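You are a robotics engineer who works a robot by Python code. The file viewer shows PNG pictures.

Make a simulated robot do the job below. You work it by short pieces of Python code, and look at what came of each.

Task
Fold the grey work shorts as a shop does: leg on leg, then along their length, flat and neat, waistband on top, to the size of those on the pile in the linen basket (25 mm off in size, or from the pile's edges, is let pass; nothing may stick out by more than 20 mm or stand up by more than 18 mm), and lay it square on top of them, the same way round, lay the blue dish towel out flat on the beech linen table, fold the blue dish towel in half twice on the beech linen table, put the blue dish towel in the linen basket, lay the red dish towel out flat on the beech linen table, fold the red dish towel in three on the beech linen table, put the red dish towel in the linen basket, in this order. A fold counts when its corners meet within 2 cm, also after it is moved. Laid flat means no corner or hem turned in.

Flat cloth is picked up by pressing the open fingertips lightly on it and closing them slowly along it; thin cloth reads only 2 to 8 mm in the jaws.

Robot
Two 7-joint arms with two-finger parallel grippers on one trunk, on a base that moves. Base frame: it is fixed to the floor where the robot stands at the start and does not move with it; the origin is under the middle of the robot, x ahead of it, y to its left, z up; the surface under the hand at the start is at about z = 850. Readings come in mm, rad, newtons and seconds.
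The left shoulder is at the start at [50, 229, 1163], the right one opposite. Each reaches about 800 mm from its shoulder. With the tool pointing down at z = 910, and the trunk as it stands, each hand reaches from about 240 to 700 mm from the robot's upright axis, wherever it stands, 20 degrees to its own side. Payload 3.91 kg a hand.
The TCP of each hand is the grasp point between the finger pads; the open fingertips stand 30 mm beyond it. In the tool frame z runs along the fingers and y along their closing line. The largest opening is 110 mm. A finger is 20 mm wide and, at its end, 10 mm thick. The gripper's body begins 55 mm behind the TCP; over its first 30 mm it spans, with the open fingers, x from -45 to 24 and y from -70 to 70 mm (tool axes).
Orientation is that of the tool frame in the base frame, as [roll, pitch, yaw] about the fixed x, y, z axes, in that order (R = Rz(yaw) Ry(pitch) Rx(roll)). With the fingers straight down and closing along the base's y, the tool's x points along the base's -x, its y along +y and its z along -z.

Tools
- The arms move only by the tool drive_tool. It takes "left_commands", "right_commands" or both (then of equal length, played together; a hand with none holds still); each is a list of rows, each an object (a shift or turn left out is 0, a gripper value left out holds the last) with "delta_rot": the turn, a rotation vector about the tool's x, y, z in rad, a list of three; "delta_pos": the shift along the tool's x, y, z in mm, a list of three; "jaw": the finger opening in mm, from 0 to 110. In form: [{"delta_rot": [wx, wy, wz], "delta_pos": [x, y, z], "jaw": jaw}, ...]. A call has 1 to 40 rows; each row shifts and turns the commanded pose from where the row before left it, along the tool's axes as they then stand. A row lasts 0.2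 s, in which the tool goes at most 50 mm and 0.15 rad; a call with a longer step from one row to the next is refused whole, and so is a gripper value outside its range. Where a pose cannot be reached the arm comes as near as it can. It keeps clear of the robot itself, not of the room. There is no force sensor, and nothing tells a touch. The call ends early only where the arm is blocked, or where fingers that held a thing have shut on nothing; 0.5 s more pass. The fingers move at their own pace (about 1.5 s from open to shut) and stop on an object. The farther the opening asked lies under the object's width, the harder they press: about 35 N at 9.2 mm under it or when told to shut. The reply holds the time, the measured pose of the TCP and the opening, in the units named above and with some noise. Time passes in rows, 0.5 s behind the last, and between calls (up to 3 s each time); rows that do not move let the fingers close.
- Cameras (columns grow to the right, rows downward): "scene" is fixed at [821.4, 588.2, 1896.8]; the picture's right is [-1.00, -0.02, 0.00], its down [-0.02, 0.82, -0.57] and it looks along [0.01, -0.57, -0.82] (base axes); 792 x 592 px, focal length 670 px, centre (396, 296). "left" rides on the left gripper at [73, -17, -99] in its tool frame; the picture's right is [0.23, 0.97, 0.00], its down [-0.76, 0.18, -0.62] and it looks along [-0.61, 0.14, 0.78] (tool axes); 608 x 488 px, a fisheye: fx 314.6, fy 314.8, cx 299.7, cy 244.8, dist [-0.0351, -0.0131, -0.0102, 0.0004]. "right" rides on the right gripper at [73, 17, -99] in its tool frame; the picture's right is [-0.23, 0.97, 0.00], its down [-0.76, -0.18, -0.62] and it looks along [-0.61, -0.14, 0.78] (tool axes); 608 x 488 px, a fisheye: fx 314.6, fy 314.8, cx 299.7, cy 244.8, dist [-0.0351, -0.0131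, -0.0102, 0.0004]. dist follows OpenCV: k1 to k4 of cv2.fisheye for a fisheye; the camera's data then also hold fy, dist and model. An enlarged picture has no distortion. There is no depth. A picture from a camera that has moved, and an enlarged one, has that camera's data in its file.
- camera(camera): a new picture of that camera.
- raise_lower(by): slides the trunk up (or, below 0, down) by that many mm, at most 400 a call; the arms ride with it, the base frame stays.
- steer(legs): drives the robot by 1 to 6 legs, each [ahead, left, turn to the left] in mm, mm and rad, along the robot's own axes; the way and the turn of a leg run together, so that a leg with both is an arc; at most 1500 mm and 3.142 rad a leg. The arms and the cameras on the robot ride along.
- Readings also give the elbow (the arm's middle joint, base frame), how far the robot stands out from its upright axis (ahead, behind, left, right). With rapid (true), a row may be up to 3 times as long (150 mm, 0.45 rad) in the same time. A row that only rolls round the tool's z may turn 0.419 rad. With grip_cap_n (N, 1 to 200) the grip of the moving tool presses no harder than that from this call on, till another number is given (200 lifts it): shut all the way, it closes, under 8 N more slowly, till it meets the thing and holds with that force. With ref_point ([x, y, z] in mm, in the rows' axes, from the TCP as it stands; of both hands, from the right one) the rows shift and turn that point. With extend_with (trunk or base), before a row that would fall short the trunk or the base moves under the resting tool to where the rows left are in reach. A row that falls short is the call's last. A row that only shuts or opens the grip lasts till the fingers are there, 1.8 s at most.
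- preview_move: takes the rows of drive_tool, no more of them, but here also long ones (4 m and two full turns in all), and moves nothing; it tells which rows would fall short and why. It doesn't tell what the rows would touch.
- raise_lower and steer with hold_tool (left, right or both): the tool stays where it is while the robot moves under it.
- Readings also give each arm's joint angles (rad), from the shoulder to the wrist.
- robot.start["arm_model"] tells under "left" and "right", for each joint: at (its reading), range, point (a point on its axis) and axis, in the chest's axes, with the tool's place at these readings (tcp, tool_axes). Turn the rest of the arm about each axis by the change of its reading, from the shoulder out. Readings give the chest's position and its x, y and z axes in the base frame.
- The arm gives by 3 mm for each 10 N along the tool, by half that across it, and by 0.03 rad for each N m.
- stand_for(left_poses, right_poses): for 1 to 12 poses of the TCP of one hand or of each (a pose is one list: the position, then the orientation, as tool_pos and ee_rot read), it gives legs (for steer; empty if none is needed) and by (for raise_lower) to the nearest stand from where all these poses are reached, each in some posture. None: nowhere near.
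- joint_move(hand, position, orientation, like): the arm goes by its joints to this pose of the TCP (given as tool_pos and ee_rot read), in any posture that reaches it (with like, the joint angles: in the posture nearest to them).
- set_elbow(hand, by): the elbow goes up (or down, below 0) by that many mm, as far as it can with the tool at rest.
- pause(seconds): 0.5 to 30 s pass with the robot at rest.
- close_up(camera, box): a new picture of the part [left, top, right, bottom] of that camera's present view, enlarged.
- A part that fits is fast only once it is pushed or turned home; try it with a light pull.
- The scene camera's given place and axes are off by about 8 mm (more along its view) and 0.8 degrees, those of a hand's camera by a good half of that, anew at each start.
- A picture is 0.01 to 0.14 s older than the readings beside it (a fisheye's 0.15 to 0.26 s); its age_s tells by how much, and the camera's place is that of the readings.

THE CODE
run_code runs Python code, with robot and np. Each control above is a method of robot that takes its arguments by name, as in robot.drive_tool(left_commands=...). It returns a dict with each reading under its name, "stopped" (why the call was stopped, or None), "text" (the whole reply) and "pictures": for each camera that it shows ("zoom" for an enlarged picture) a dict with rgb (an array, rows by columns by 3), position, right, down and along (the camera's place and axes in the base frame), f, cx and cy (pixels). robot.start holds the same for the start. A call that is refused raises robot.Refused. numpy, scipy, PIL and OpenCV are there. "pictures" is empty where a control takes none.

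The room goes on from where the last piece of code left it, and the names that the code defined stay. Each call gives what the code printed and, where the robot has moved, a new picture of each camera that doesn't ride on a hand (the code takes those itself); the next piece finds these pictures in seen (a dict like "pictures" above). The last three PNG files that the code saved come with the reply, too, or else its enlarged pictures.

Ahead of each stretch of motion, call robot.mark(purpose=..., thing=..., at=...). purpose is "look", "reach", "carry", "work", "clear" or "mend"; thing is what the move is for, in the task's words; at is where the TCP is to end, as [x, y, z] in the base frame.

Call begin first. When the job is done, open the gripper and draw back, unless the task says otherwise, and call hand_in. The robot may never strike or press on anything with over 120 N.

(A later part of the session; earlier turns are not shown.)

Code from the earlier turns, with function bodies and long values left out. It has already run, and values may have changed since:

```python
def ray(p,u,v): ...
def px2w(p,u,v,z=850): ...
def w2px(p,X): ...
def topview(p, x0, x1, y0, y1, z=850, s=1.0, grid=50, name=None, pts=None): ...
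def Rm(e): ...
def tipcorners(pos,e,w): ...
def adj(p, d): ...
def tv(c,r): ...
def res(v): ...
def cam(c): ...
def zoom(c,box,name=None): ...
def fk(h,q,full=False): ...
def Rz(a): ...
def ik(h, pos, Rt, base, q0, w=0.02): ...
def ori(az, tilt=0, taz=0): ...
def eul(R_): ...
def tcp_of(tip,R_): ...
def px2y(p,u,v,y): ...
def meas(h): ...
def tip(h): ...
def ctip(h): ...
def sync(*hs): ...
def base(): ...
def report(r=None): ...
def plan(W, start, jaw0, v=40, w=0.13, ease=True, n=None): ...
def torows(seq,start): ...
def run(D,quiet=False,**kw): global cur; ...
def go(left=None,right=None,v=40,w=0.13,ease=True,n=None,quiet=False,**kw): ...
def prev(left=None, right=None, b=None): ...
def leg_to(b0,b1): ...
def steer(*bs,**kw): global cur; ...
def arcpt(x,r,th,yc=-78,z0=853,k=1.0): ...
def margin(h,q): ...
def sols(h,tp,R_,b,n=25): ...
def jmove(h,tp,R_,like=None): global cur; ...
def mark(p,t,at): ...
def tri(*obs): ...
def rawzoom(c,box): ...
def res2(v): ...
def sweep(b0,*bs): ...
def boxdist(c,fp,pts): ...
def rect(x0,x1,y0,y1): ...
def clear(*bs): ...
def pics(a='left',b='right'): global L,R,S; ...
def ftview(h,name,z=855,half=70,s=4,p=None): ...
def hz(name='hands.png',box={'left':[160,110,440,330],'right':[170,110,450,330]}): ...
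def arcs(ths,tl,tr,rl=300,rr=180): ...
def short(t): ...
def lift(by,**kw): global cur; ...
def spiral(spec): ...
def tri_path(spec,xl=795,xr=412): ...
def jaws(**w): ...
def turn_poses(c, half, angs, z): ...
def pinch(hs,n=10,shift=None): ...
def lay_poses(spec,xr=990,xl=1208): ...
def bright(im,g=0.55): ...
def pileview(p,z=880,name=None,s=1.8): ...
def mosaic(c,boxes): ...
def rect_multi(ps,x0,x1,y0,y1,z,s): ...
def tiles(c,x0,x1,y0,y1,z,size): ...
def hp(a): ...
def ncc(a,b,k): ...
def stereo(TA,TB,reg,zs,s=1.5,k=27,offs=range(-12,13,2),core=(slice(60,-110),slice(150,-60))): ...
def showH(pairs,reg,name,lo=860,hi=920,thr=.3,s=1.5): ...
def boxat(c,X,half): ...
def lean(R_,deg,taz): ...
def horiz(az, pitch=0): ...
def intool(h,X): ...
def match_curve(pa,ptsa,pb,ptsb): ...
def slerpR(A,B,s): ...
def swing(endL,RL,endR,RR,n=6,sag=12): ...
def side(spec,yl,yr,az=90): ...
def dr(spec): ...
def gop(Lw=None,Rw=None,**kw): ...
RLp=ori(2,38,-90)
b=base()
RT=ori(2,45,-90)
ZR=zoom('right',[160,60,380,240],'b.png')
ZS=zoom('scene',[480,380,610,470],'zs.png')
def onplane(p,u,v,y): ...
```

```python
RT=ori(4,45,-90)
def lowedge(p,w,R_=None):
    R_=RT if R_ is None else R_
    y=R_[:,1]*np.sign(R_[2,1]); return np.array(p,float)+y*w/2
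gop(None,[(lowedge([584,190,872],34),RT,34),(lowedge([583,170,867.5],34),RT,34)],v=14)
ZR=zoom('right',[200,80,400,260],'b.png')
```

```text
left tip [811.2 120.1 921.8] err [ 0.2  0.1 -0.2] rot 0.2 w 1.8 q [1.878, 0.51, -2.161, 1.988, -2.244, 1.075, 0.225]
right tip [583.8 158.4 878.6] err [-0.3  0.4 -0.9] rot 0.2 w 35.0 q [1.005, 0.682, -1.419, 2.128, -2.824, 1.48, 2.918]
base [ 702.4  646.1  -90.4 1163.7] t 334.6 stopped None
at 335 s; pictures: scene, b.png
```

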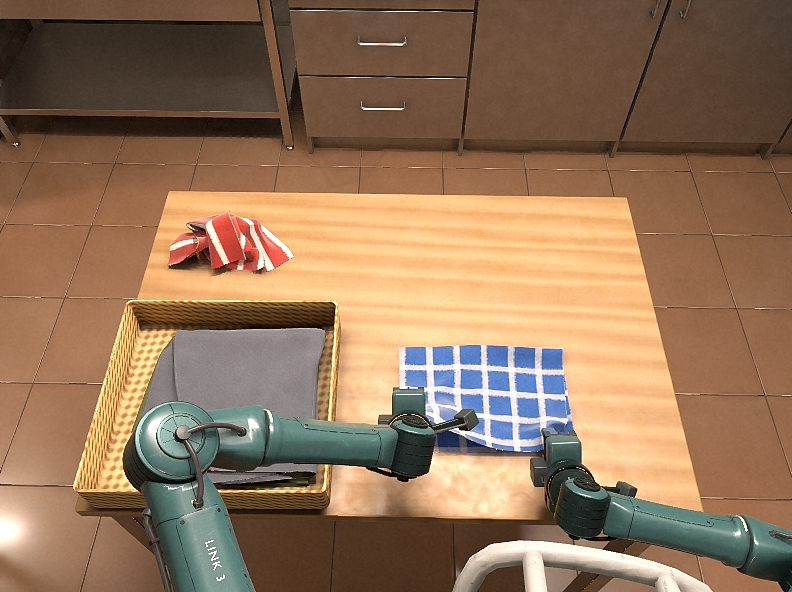

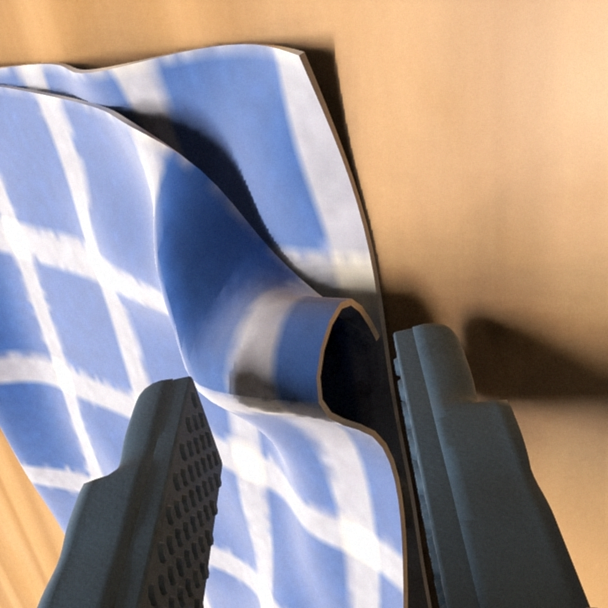

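```python
def ray2(A,B,p,u,v):
    A=np.array(A);d=np.array(B)-A; d/=np.linalg.norm(d); a=np.array(px2w(p,u,v,850.)); e=np.array(px2w(p,u,v,900.))-a; e/=np.linalg.norm(e)
    s=np.linalg.lstsq(np.c_[d,-e],a-A,rcond=None)[0]; P=A+s[0]*d;Q=a+s[1]*e; return (P+Q)/2,np.linalg.norm(P-Q)
print(ray2([581.16,158,856.945],[578.739,164,862.017],ZR,378,338))
print(ray2([570.06,158,865.743],[568.089,164,870.459],ZR,345,301))
print(ray2([584.429,158,875.306],[581.875,164,879.634],ZR,322,405))
print(ray2([601.054,158,859.745],[597.826,164,864.703],ZR,380,437))
R_=meas('right')[1];t=tip('right')
for sx in(10,-10):
  for sy in(-1,1):
    P=t+R_@np.array([sx,sy*17.5,0]); print(P,w2px(ZR,P))
```

```text
(array([582.258, 155.713, 855.568]), np.float64(1.0100677858465978))
(array([569.932, 158.563, 866.338]), np.float64(0.2863152368538385))
(array([581.75 , 164.511, 880.485]), np.float64(0.8602508077313642))
(array([600.558, 159.16 , 861.458]), np.float64(1.3105267012953115))
[575.047 145.597 891.434] [198.778 370.601]
[572.684 170.357 866.809] [396.632 329.439]
[595.001 146.527 890.454] [230.247 463.21 ]
[592.638 171.287 865.83 ] [413.034 428.427]
at 335 s; pictures: none, as the robot has not moved
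```

```python
gop(None,[(lowedge([583.5,156,866.5],34),RT,34),(lowedge([583.5,145,867],34),RT,34)],v=7)
ZR=zoom('right',[200,80,400,260],'b.png')
```

```text
left tip [811.2 120.1 921.8] err [ 0.2  0.1 -0.2] rot 0.2 w 1.8 q [1.878, 0.51, -2.161, 1.988, -2.244, 1.075, 0.225]
right tip [584.5 133.7 877.5] err [-0.1  0.7 -1.5] rot 0.2 w 35.0 q [1.018, 0.658, -1.398, 2.042, -2.8, 1.429, 2.876]
base [ 702.4  646.1  -90.4 1163.7] t 336.7 stopped None
at 337 s; pictures: scene, b.png
```

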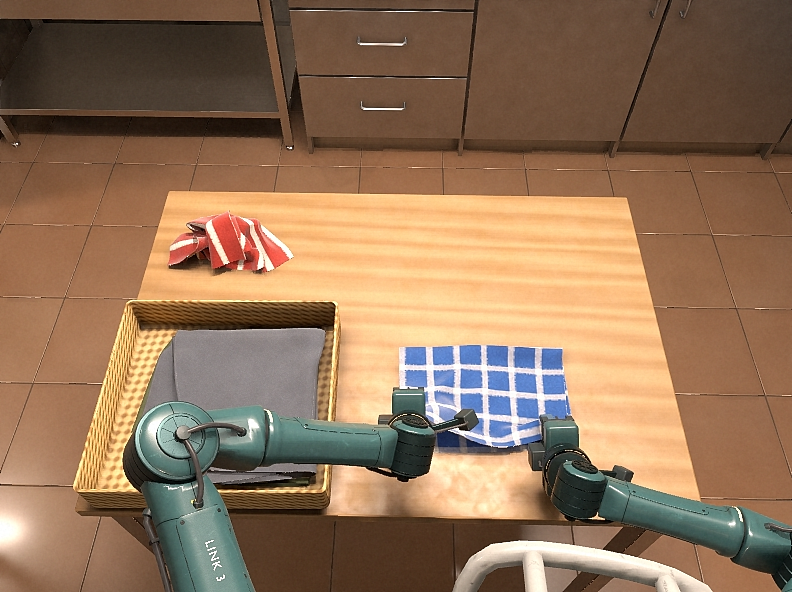

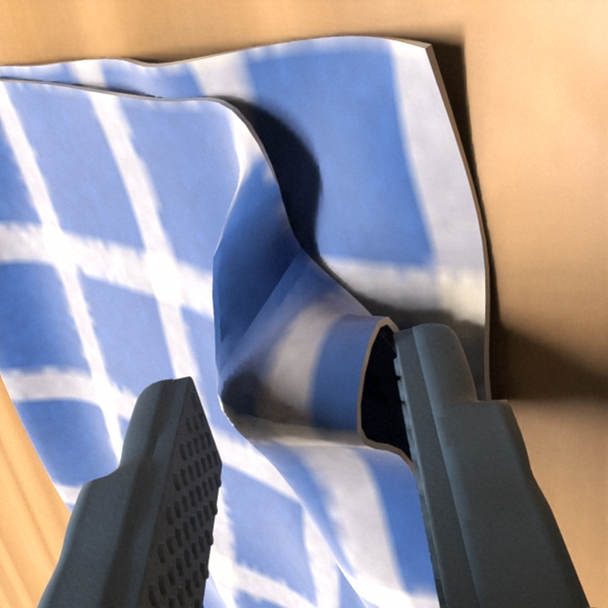

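```python
gop([([811,95,955],ori(2,35,-90),0),([811,40,1003],ori(2,30,-90),0)],[([586,152,890],RT,34),([600,165,910],RT,34)],v=20)
pics()
ZR=zoom('right',[150,50,400,300],'b.png'); ZS=zoom('scene',[380,300,610,470],'zs.png')
```

```text
left tip [ 810.7   40.7 1002.7] err [-0.3  0.7 -0.3] rot 0.3 w 1.8 q [1.969, 0.44, -2.042, 1.571, -1.709, 1.049, -0.333]
right tip [599.3 165.5 909.2] err [-0.7  0.5 -0.8] rot 0.2 w 35.0 q [1.054, 0.632, -1.389, 2.171, -2.768, 1.585, 2.918]
base [ 702.4  646.1  -90.4 1163.8] t 338.8 stopped None
at 339 s; pictures: scene, hands.png, b.png, zs.png
```

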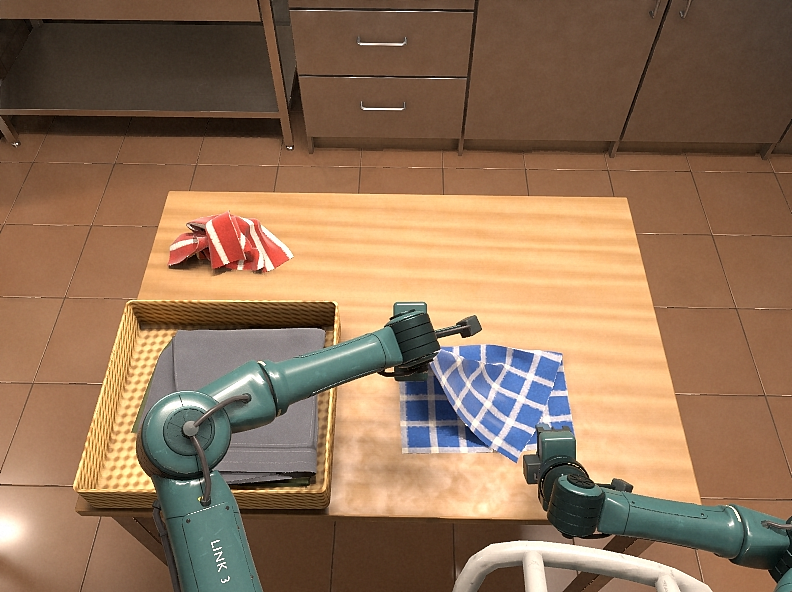

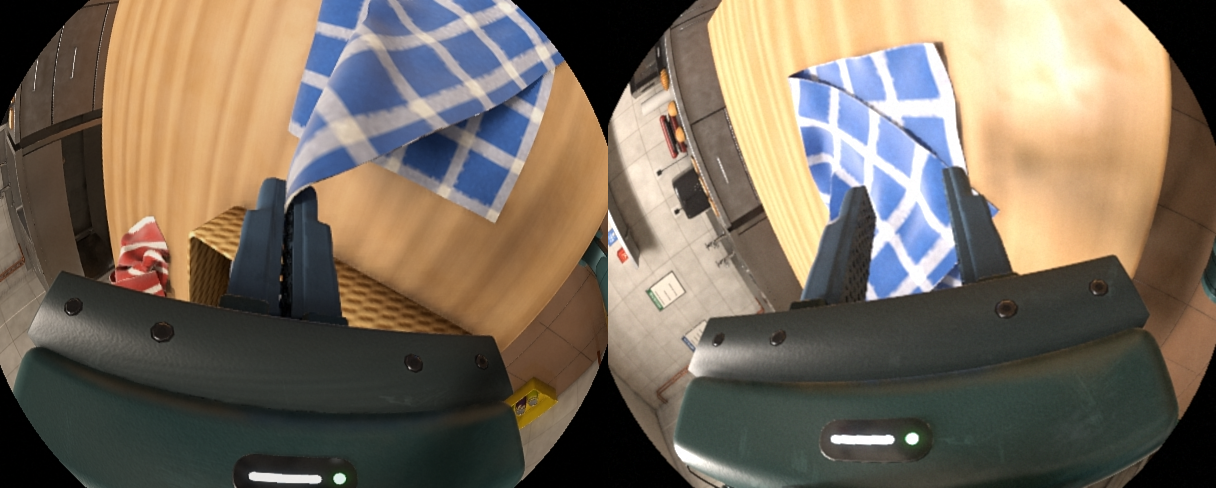

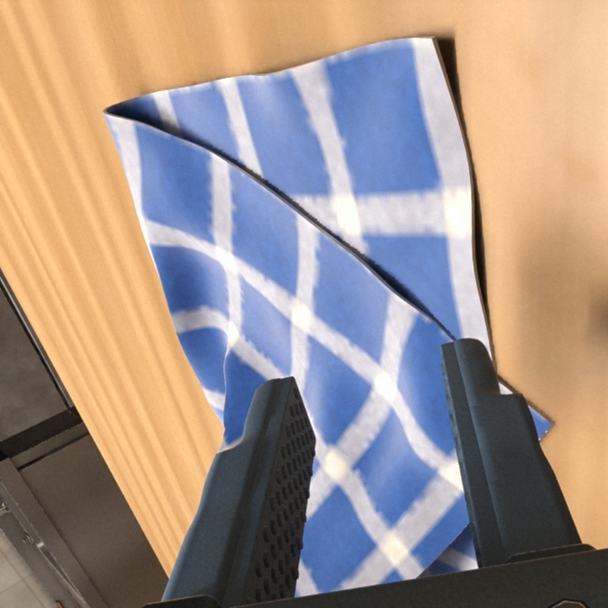

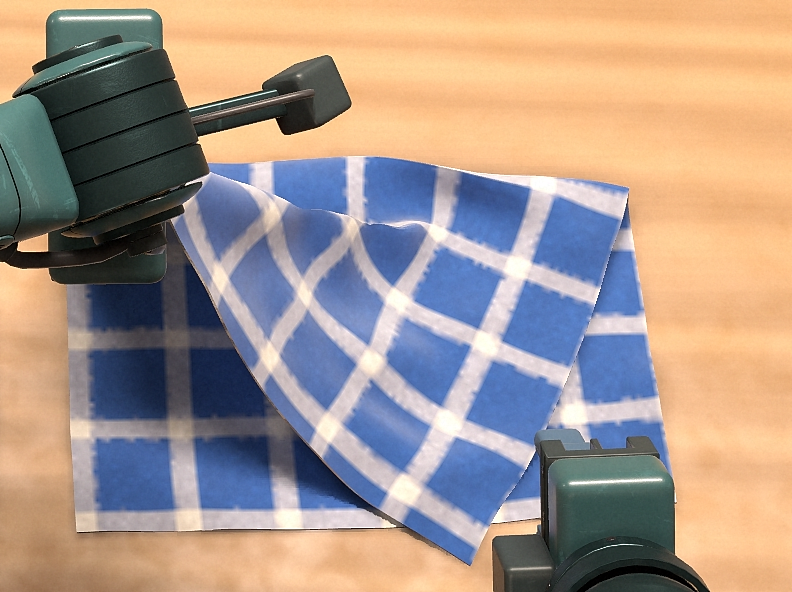

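```python
ZL=zoom('left',[290,0,590,240],'b.png')
```

```text
at 339 s; pictures: b.png
```

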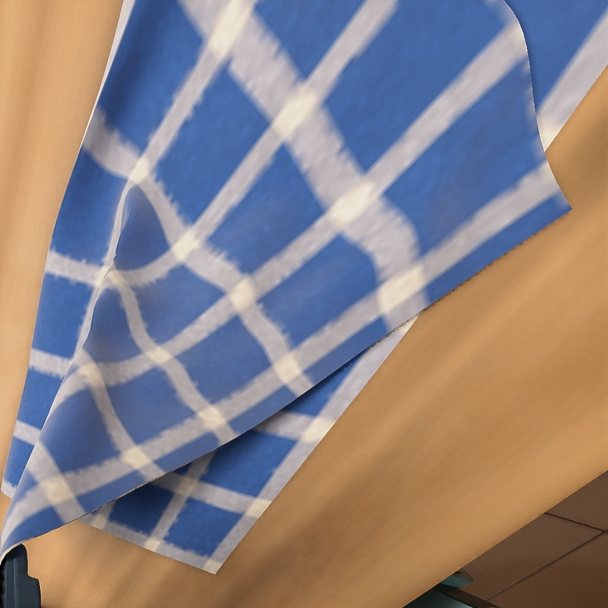

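```python
for a,b in(((470,565),(571,208)),((388,517),(411,320)),((312,455),(303,392)),((255,380),(226,441)),((208,290),(153,479))):
    print(tri((ZS,*a),(ZL,*b)))
```

```text
(array([629.6, 176.5, 850.7]), array([0.1, 0.1]))
(array([667.9, 155.3, 856.4]), array([0.1, 0.1]))
(array([704.9, 131.9, 874.1]), array([0.2, 0.2]))
(array([734.9, 109.5, 908.7]), array([1.2, 1.2]))
(array([758.5,  87. , 955.9]), array([0.7, 0.7]))
at 339 s; pictures: none, as the robot has not moved
```

```python
for a,b in(((372,362),(243,290)),((328,433),(288,365)),((268,360),(210,412)),((305,295),(155,355)),((400,300),(185,247))):
    print(tri((ZS,*a),(ZL,*b)))
RT=ori(0,45,-90)
Rw=[(lowedge([660,190,905],50),RT,50),(lowedge([714,160,874],56),RT,56),(lowedge([714,122,867],56),RT,56)]
print(short(prev(None,Rw)))
```

```text
(array([671.2,  77.5, 864.5]), array([0.3, 0.3]))
(array([695.7, 118.1, 869.3]), array([0.1, 0.1]))
(array([726.1,  94.6, 899.5]), array([0.1, 0.1]))
(array([706.1,  50.4, 882.2]), array([1.2, 1.2]))
(array([653.1,  34.2, 846.9]), array([0.8, 0.8]))
every row is in reach
at 339 s; pictures: scene
```

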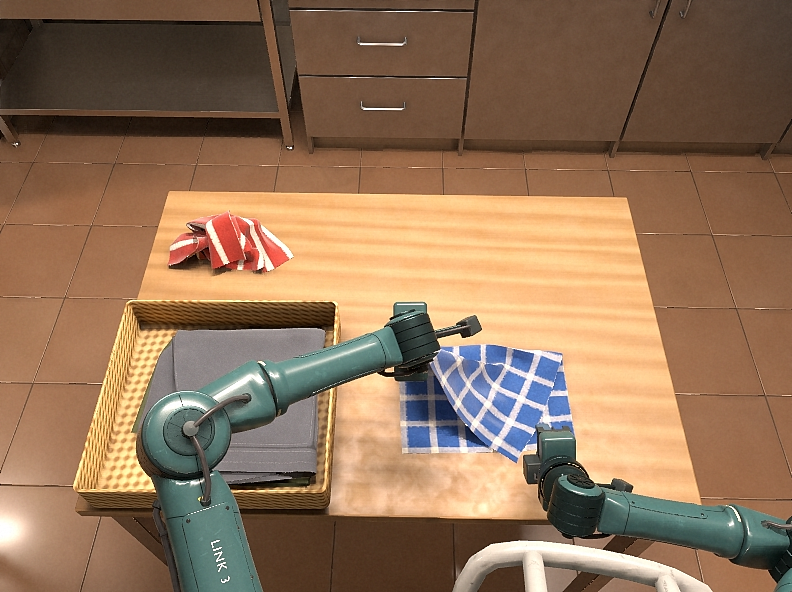

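```python
mark('mend','blue dish towel',[718,120,911])
Rw=[(lowedge([660,192,900],54),RT,54),(lowedge([715,168,876],64),RT,64),(lowedge([718,140,868.5],64),RT,64),(lowedge([718,118,868],64),RT,64)]
gop(None,Rw,v=22)
ZR=zoom('right',[170,80,430,300],'b.png')
```

```text
left tip [ 811.    40.4 1003. ] err [-0.   0.4 -0. ] rot 0.2 w 1.8 q [1.967, 0.44, -2.039, 1.562, -1.698, 1.052, -0.344]
right tip [716.9  95.7 889.9] err [-1.1  0.4 -0.7] rot 0.2 w 62.3 q [1.08, 0.206, -1.388, 1.665, -2.813, 1.517, 2.929]
base [ 702.5  646.2  -90.4 1164. ] t 341.4 stopped None
at 342 s; pictures: scene, b.png
```

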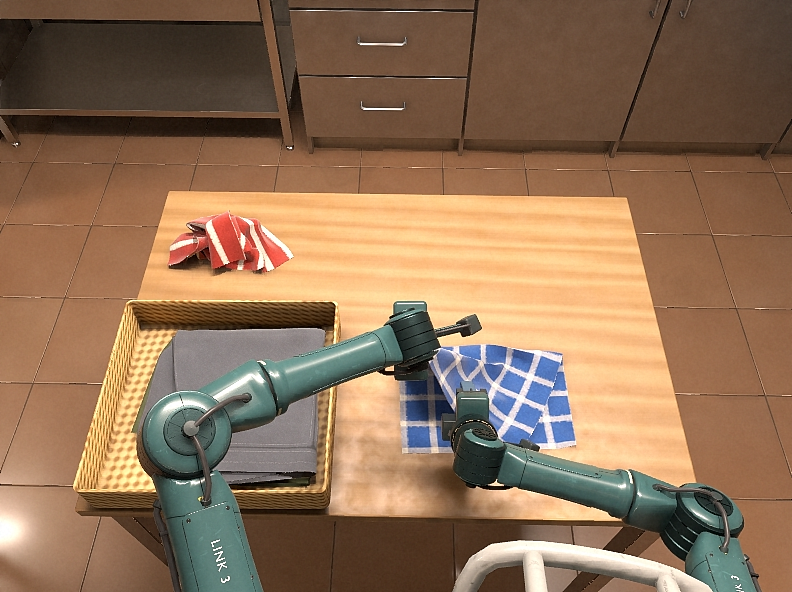

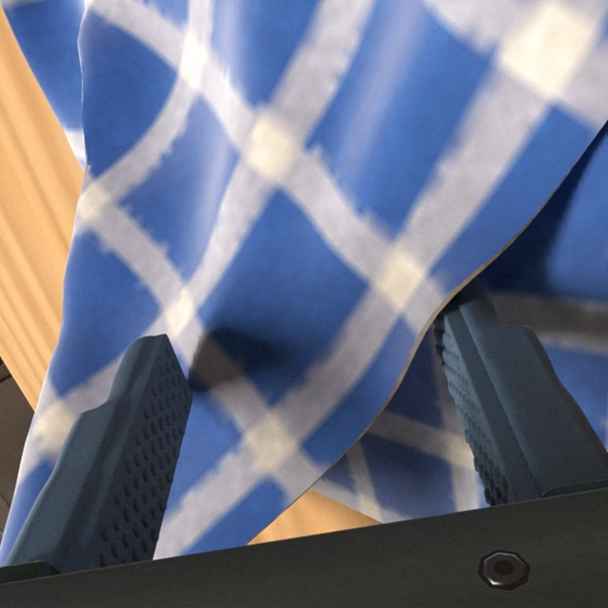

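```python
ZL=zoom('left',[330,20,570,240],'a.png')
```

```text
at 342 s; pictures: a.png
```

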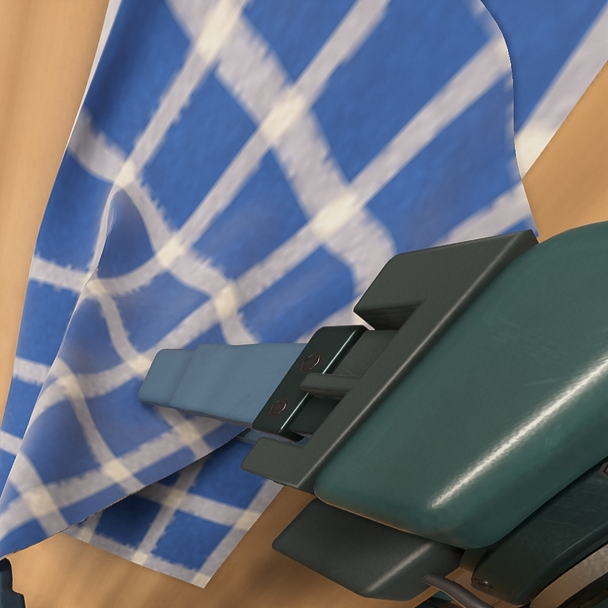

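```python
gop(None,[([718,99,886],RT,30),([718,100,886],RT,0)],n=7,ease=False,quiet=True)
jaws(right=0); report()
ZR=zoom('right',[170,60,430,300],'b.png')
```

```text
left tip [ 810.9   40.3 1002.8] err [-0.1  0.3 -0.2] rot 0.2 w 1.8 q [1.967, 0.44, -2.039, 1.562, -1.698, 1.052, -0.344]
right tip [717.  100.9 885.6] err [-1.   0.9 -0.4] rot 0.1 w 2.1 q [1.068, 0.209, -1.395, 1.679, -2.826, 1.522, 2.941]
base [ 702.4  646.1  -90.4 1164. ] t 348.9 stopped None
at 349 s; pictures: scene, b.png
```

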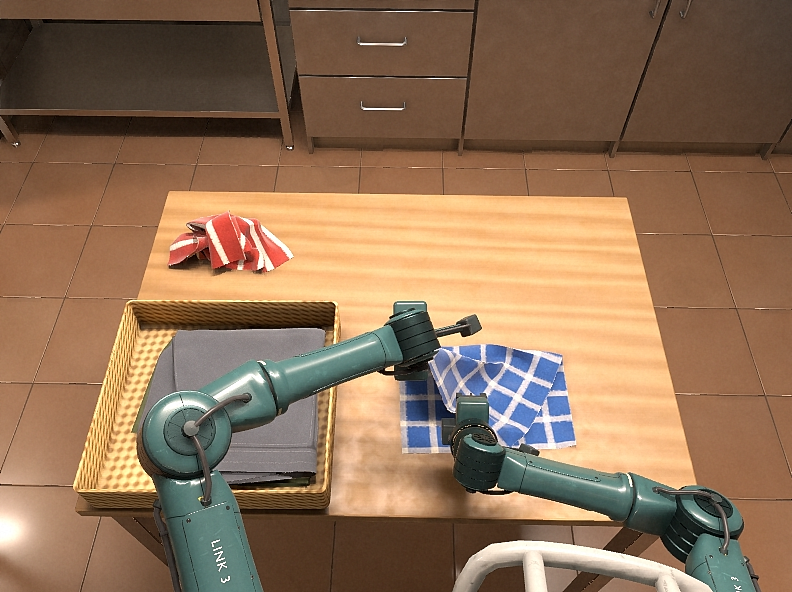

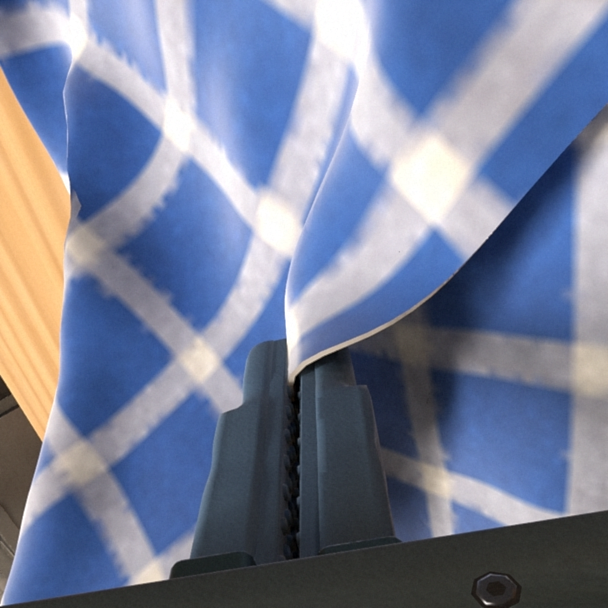

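```python
gop([([811,48,997],ori(2,32,-90),0),([811,60,985],ori(2,35,-90),0)],[([680,88,930],RT,0),([632,66,982],ori(2,42,-90),0)],v=18)
pics()
ZR=zoom('right',[170,40,430,300],'b.png'); ZS=zoom('scene',[380,300,610,470],'zs.png')
```

```text
left tip [811.3  60.  985. ] err [ 0.3 -0.   0. ] rot 0.1 w 1.8 q [1.969, 0.476, -2.087, 1.731, -1.904, 1.016, -0.126]
right tip [631.8  67.  981.6] err [-0.2  1.  -0.4] rot 0.3 w 2.1 q [1.225, 0.428, -1.213, 1.782, -2.532, 1.559, 2.704]
base [ 702.4  646.1  -90.4 1164.1] t 351.1 stopped None
at 353 s; pictures: scene, hands.png, b.png, zs.png
```

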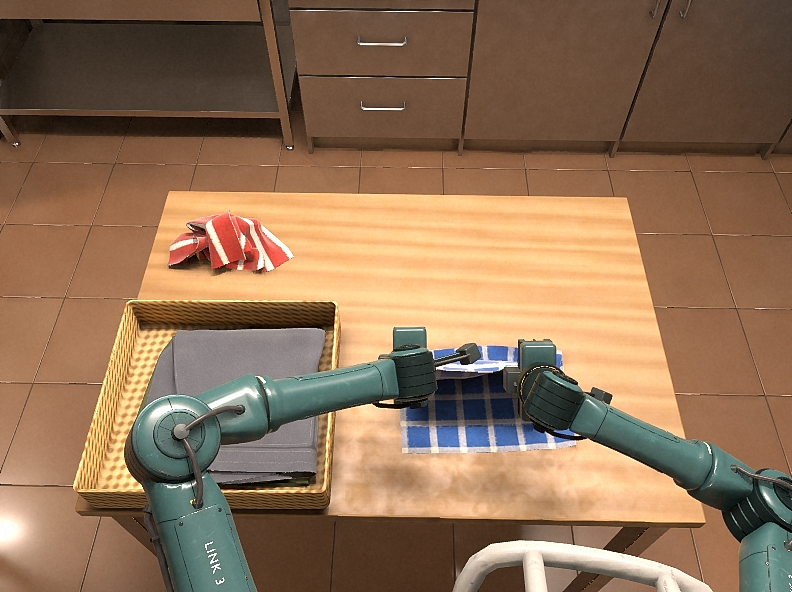

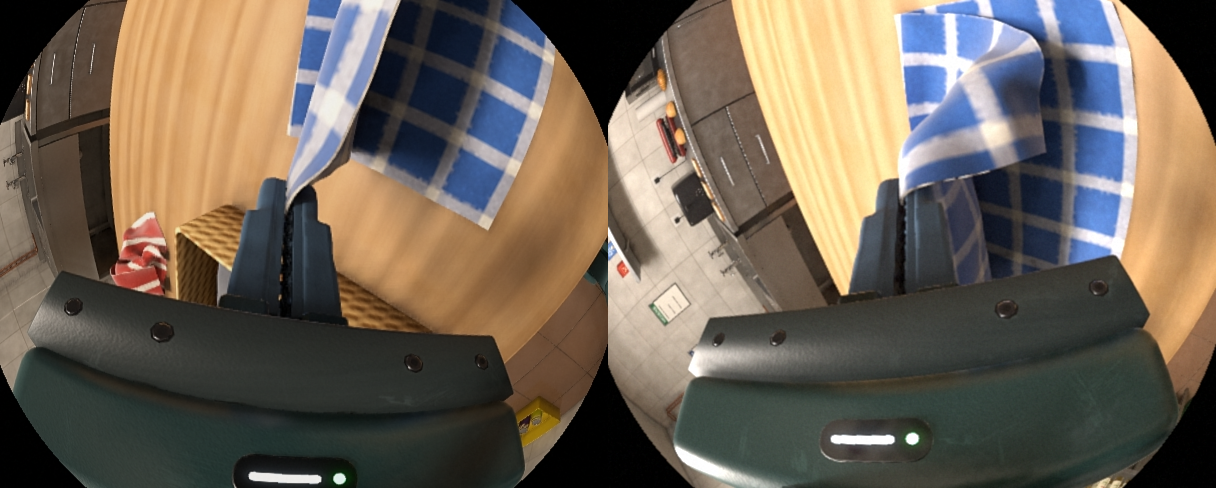

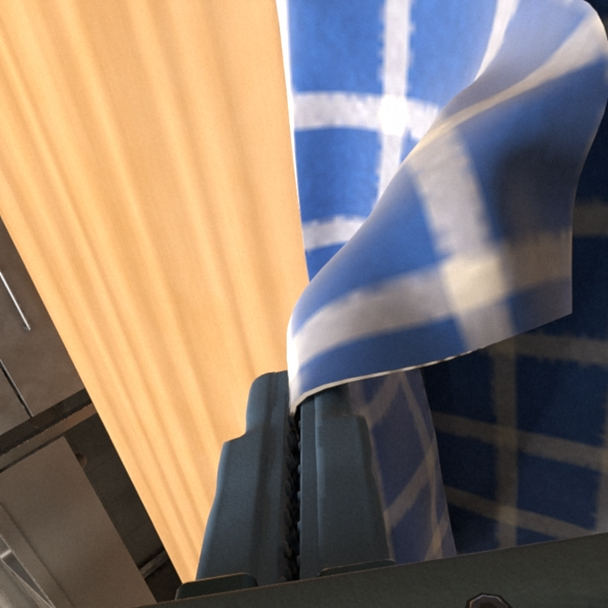

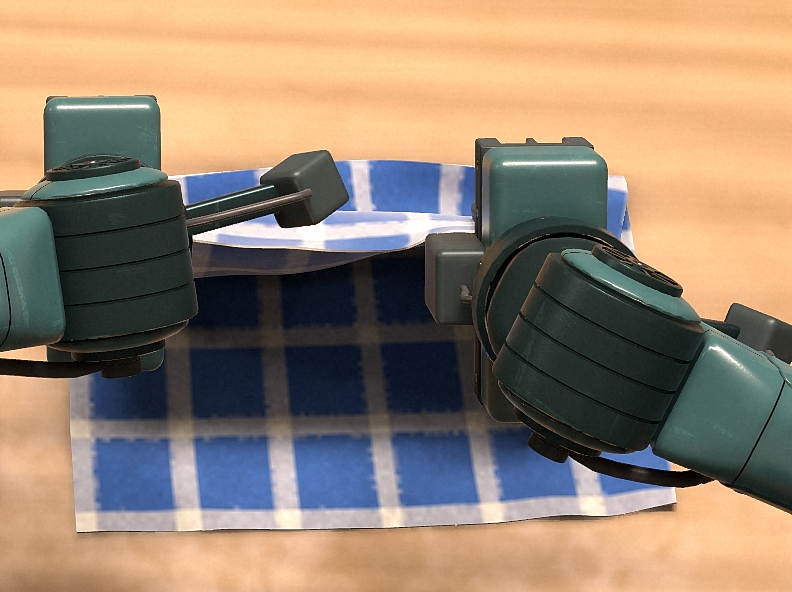

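```python
mark('mend','blue dish towel',[540,82,1004])
RT=ori(2,42,-90)
gop(None,[([630,66,982],RT,0),([626,66,982],RT,0),([585,64,982],RT,0)],v=6,grip_cap_n=2)
pics()
ZR=zoom('right',[200,80,420,260],'b.png')
```

```text
left tip [796.1  62.8 986.7] err [-14.9   2.8   1.7] rot 2.4 w 1.8 q [1.963, 0.468, -2.073, 1.737, -1.901, 0.991, -0.127]
right tip [599.9  68.  983.3] err [14.9  4.   1.3] rot 2.7 w 2.1 q [1.199, 0.543, -1.169, 1.845, -2.482, 1.492, 2.641]
base [ 702.4  646.1  -90.4 1164.1] t 355.1 stopped None
at 356 s; pictures: scene, hands.png, b.png
```

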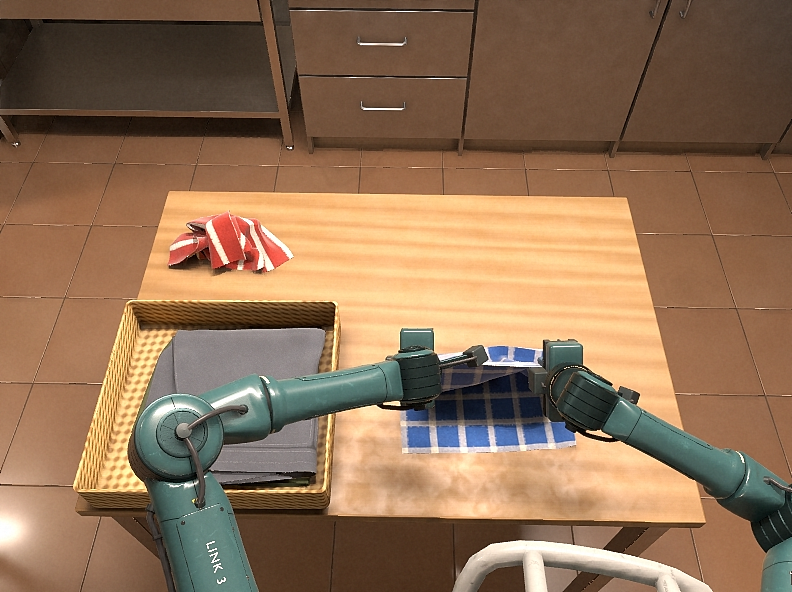

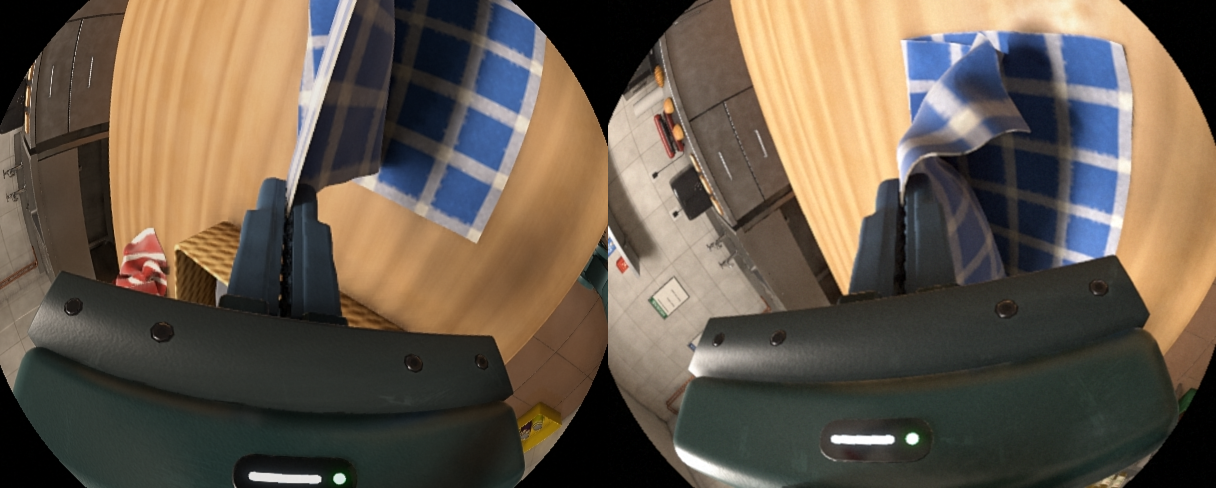

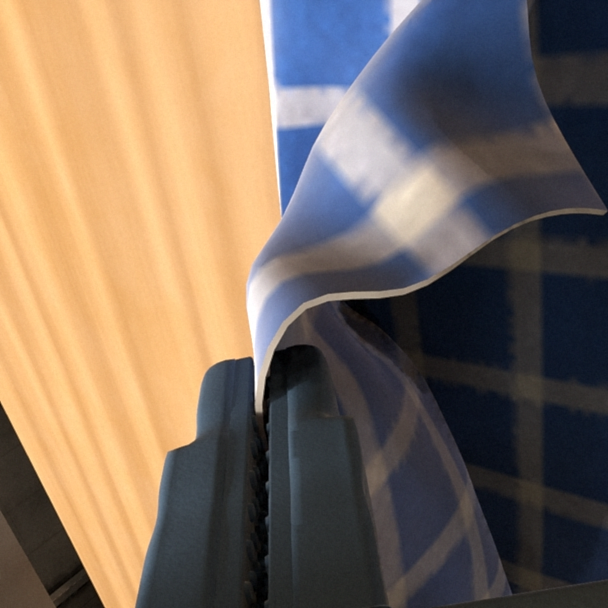

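```python
gop(None,[([622,65,982],RT,0)],v=14,grip_cap_n=200)
pics()
ZR=zoom('right',[200,80,420,260],'b.png')
```

```text
left tip [810.6  60.4 984.5] err [-0.4  0.4 -0.5] rot 0.1 w 1.8 q [1.969, 0.476, -2.087, 1.733, -1.904, 1.016, -0.126]
right tip [622.   65.5 982. ] err [0.  0.5 0. ] rot 0.2 w 2.1 q [1.215, 0.449, -1.192, 1.787, -2.527, 1.557, 2.679]
base [ 702.4  646.1  -90.4 1164.1] t 357.8 stopped None
at 358 s; pictures: scene, hands.png, b.png
```

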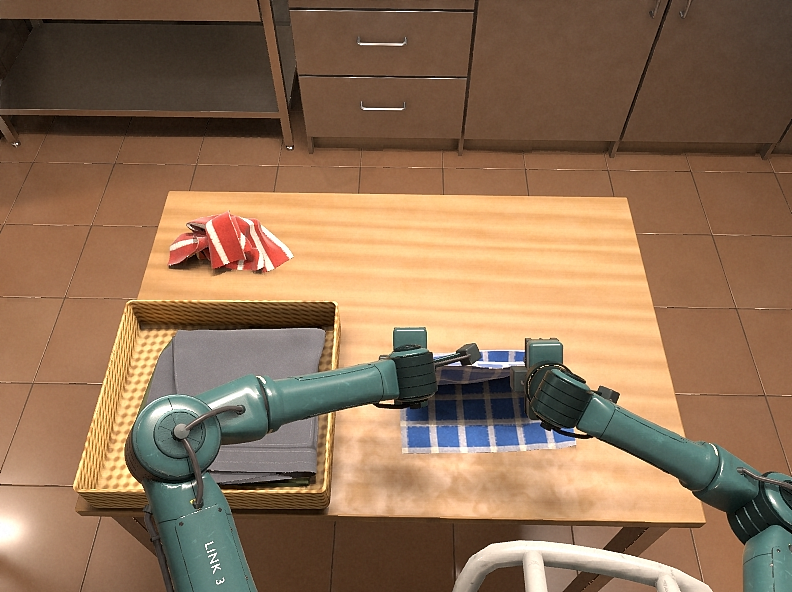

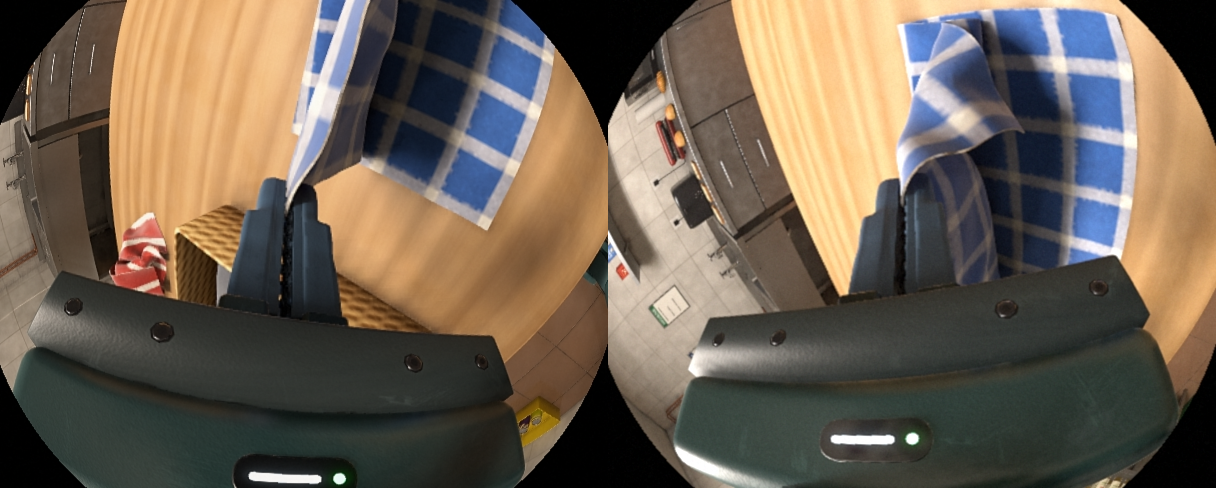

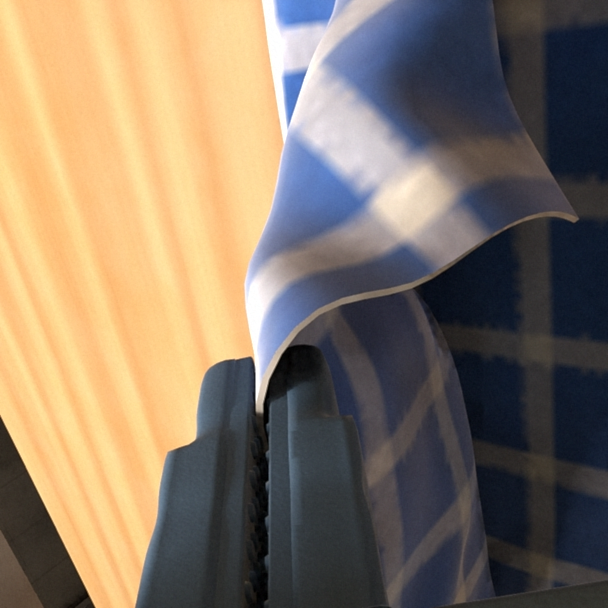

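```python
mark('work','blue dish towel',[716,160,892])
RLp=ori(2,40,-90)
gop([([811,104,948],RLp,0),([811,130,902],RLp,0),([811,140,872],RLp,0)],[([623,108,950],RT,0),([623,133,904],RT,0),([623,143,872],RT,0)],v=16)
pics()
ZR=zoom('right',[130,0,430,260],'b.png'); ZS=zoom('scene',[380,320,610,480],'zs.png')
```

```text
left tip [810.8 140.2 871.2] err [-0.2  0.2 -0.8] rot 0.3 w 1.8 q [1.766, 0.487, -2.225, 2.025, -2.459, 1.1, 0.394]
right tip [623.3 143.1 871.9] err [ 0.3  0.1 -0.1] rot 0.4 w 2.1 q [0.981, 0.527, -1.354, 1.991, -2.784, 1.522, 2.89]
base [ 702.3  646.2  -90.4 1163.2] t 360.9 stopped None
at 361 s; pictures: scene, hands.png, b.png, zs.png
```

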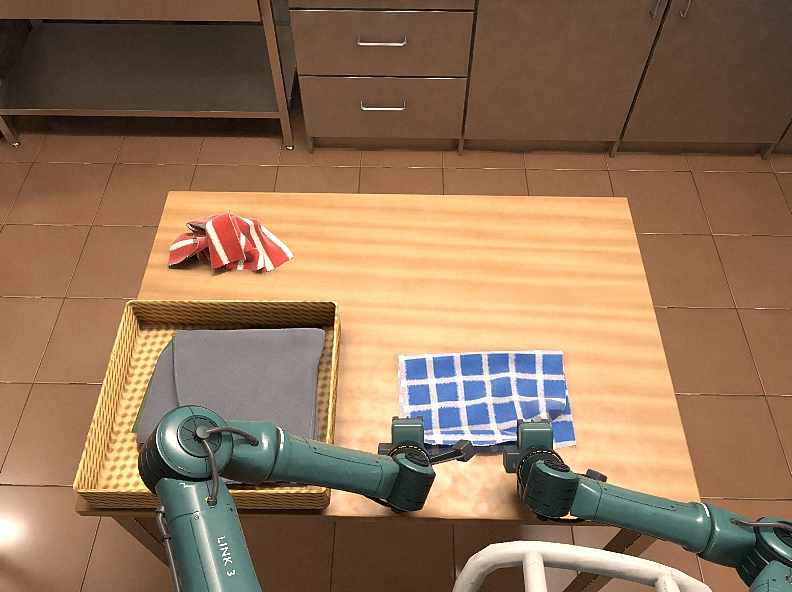

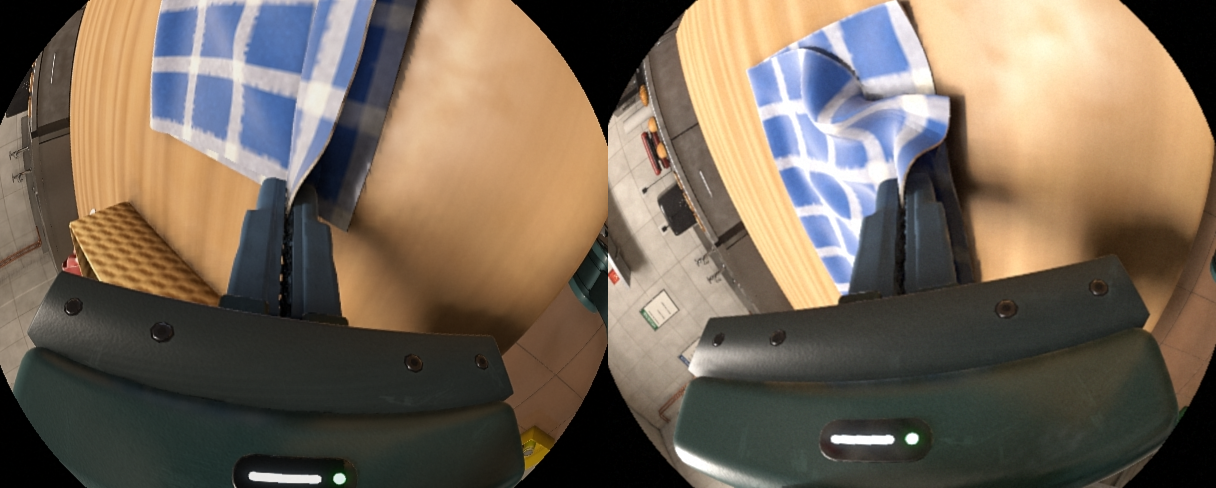

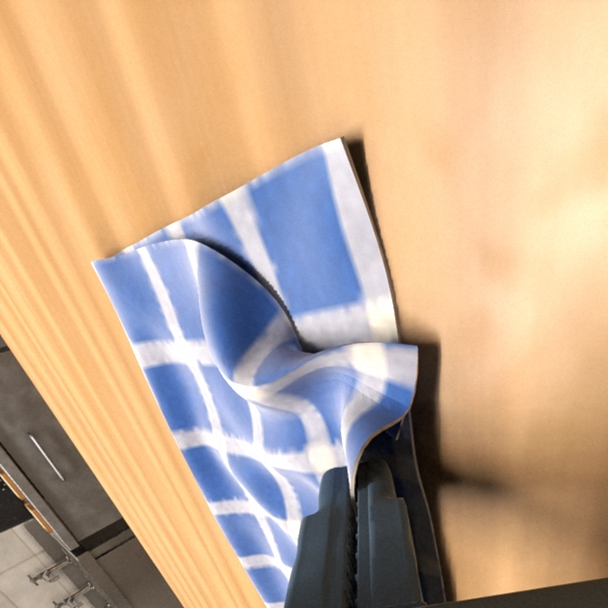

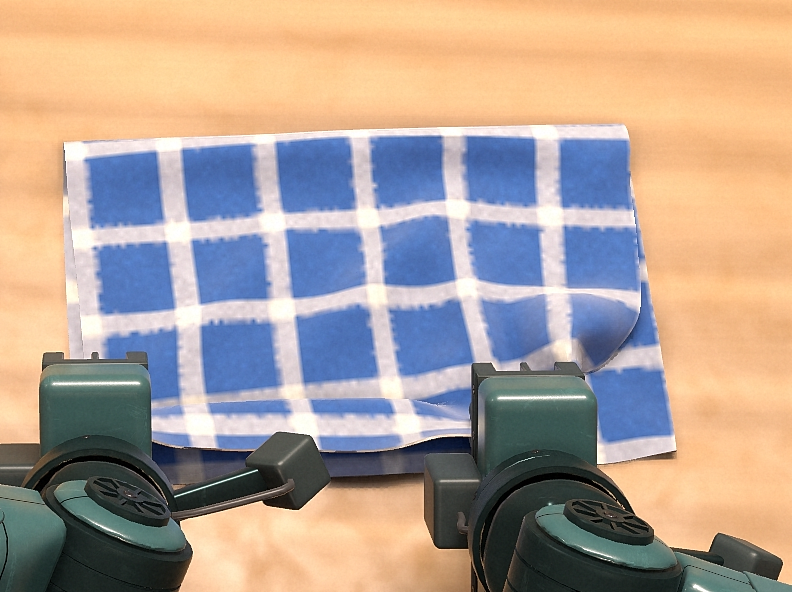

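```python
mark('mend','blue dish towel',[540,156,897])
gop(None,[(lowedge([623,142,870],18),RT,18)],n=2,ease=False,quiet=True)
gop(None,[(lowedge([600,139,868],18),RT,18),(lowedge([560,135,868],18),RT,18)],v=9)
pics()
ZR=zoom('right',[130,0,430,260],'b.png'); ZS=zoom('scene',[380,320,610,480],'zs.png')
```

```text
left tip [811.2 140.  871.1] err [ 0.2  0.  -0.9] rot 0.2 w 1.8 q [1.761, 0.485, -2.227, 2.025, -2.475, 1.107, 0.403]
right tip [559.6 128.5 873.3] err [-0.7  0.2 -0.7] rot 0.4 w 18.2 q [0.988, 0.721, -1.328, 2.025, -2.717, 1.381, 2.826]
base [ 702.3  646.2  -90.4 1164.3] t 363.8 stopped None
at 364 s; pictures: scene, hands.png, b.png, zs.png
```

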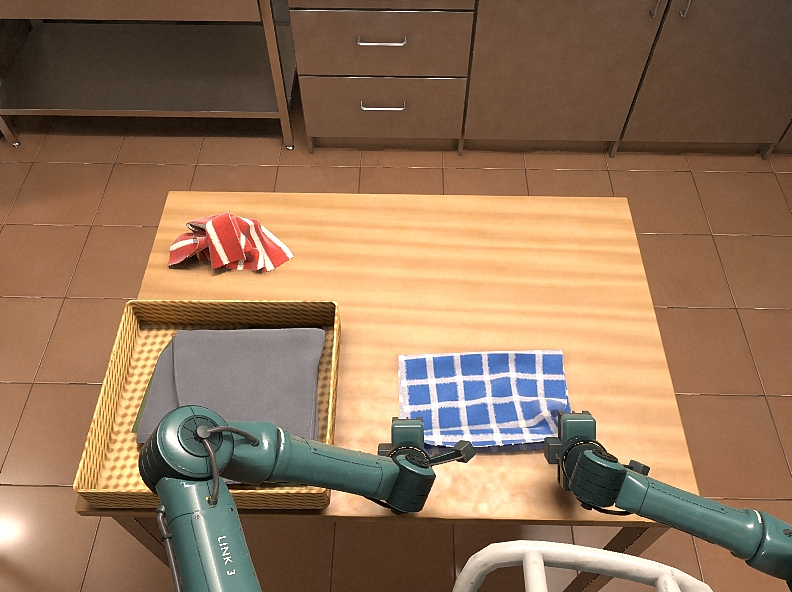

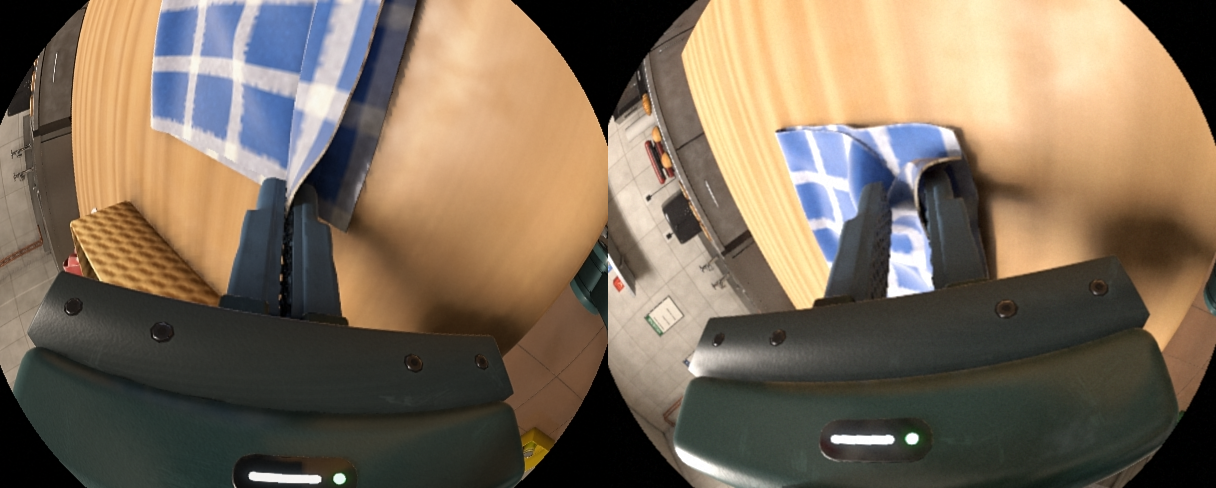

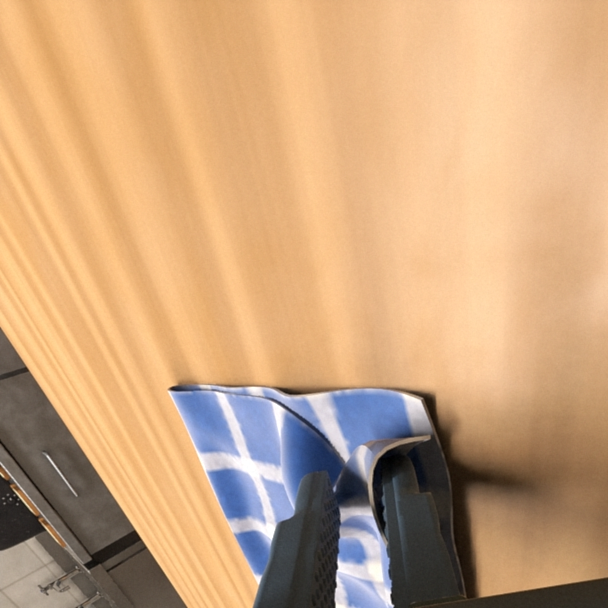

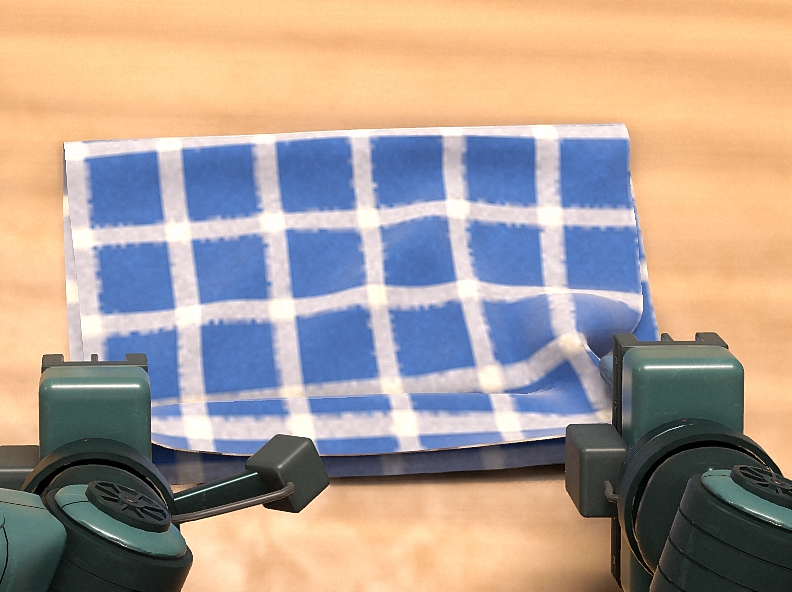

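```python
ZR=zoom('right',[240,120,380,260],'b.png')
```

```text
at 364 s; pictures: b.png
```

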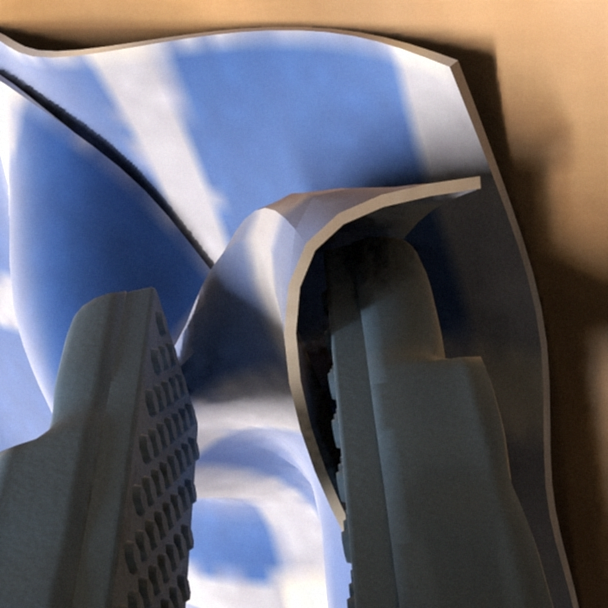

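```python
gop(None,[(lowedge([540,135,870],18),RT,18)],v=6)
ZR=zoom('right',[240,120,380,260],'b.png')
```

```text
left tip [811.2 140.1 871.2] err [ 0.2  0.1 -0.8] rot 0.2 w 1.8 q [1.761, 0.485, -2.227, 2.026, -2.475, 1.107, 0.403]
right tip [540.  128.6 875.8] err [-0.4  0.3 -0.3] rot 0.5 w 18.2 q [0.981, 0.782, -1.311, 2.046, -2.697, 1.347, 2.801]
base [ 702.3  646.2  -90.4 1164.2] t 365.3 stopped None
at 365 s; pictures: scene, b.png
```

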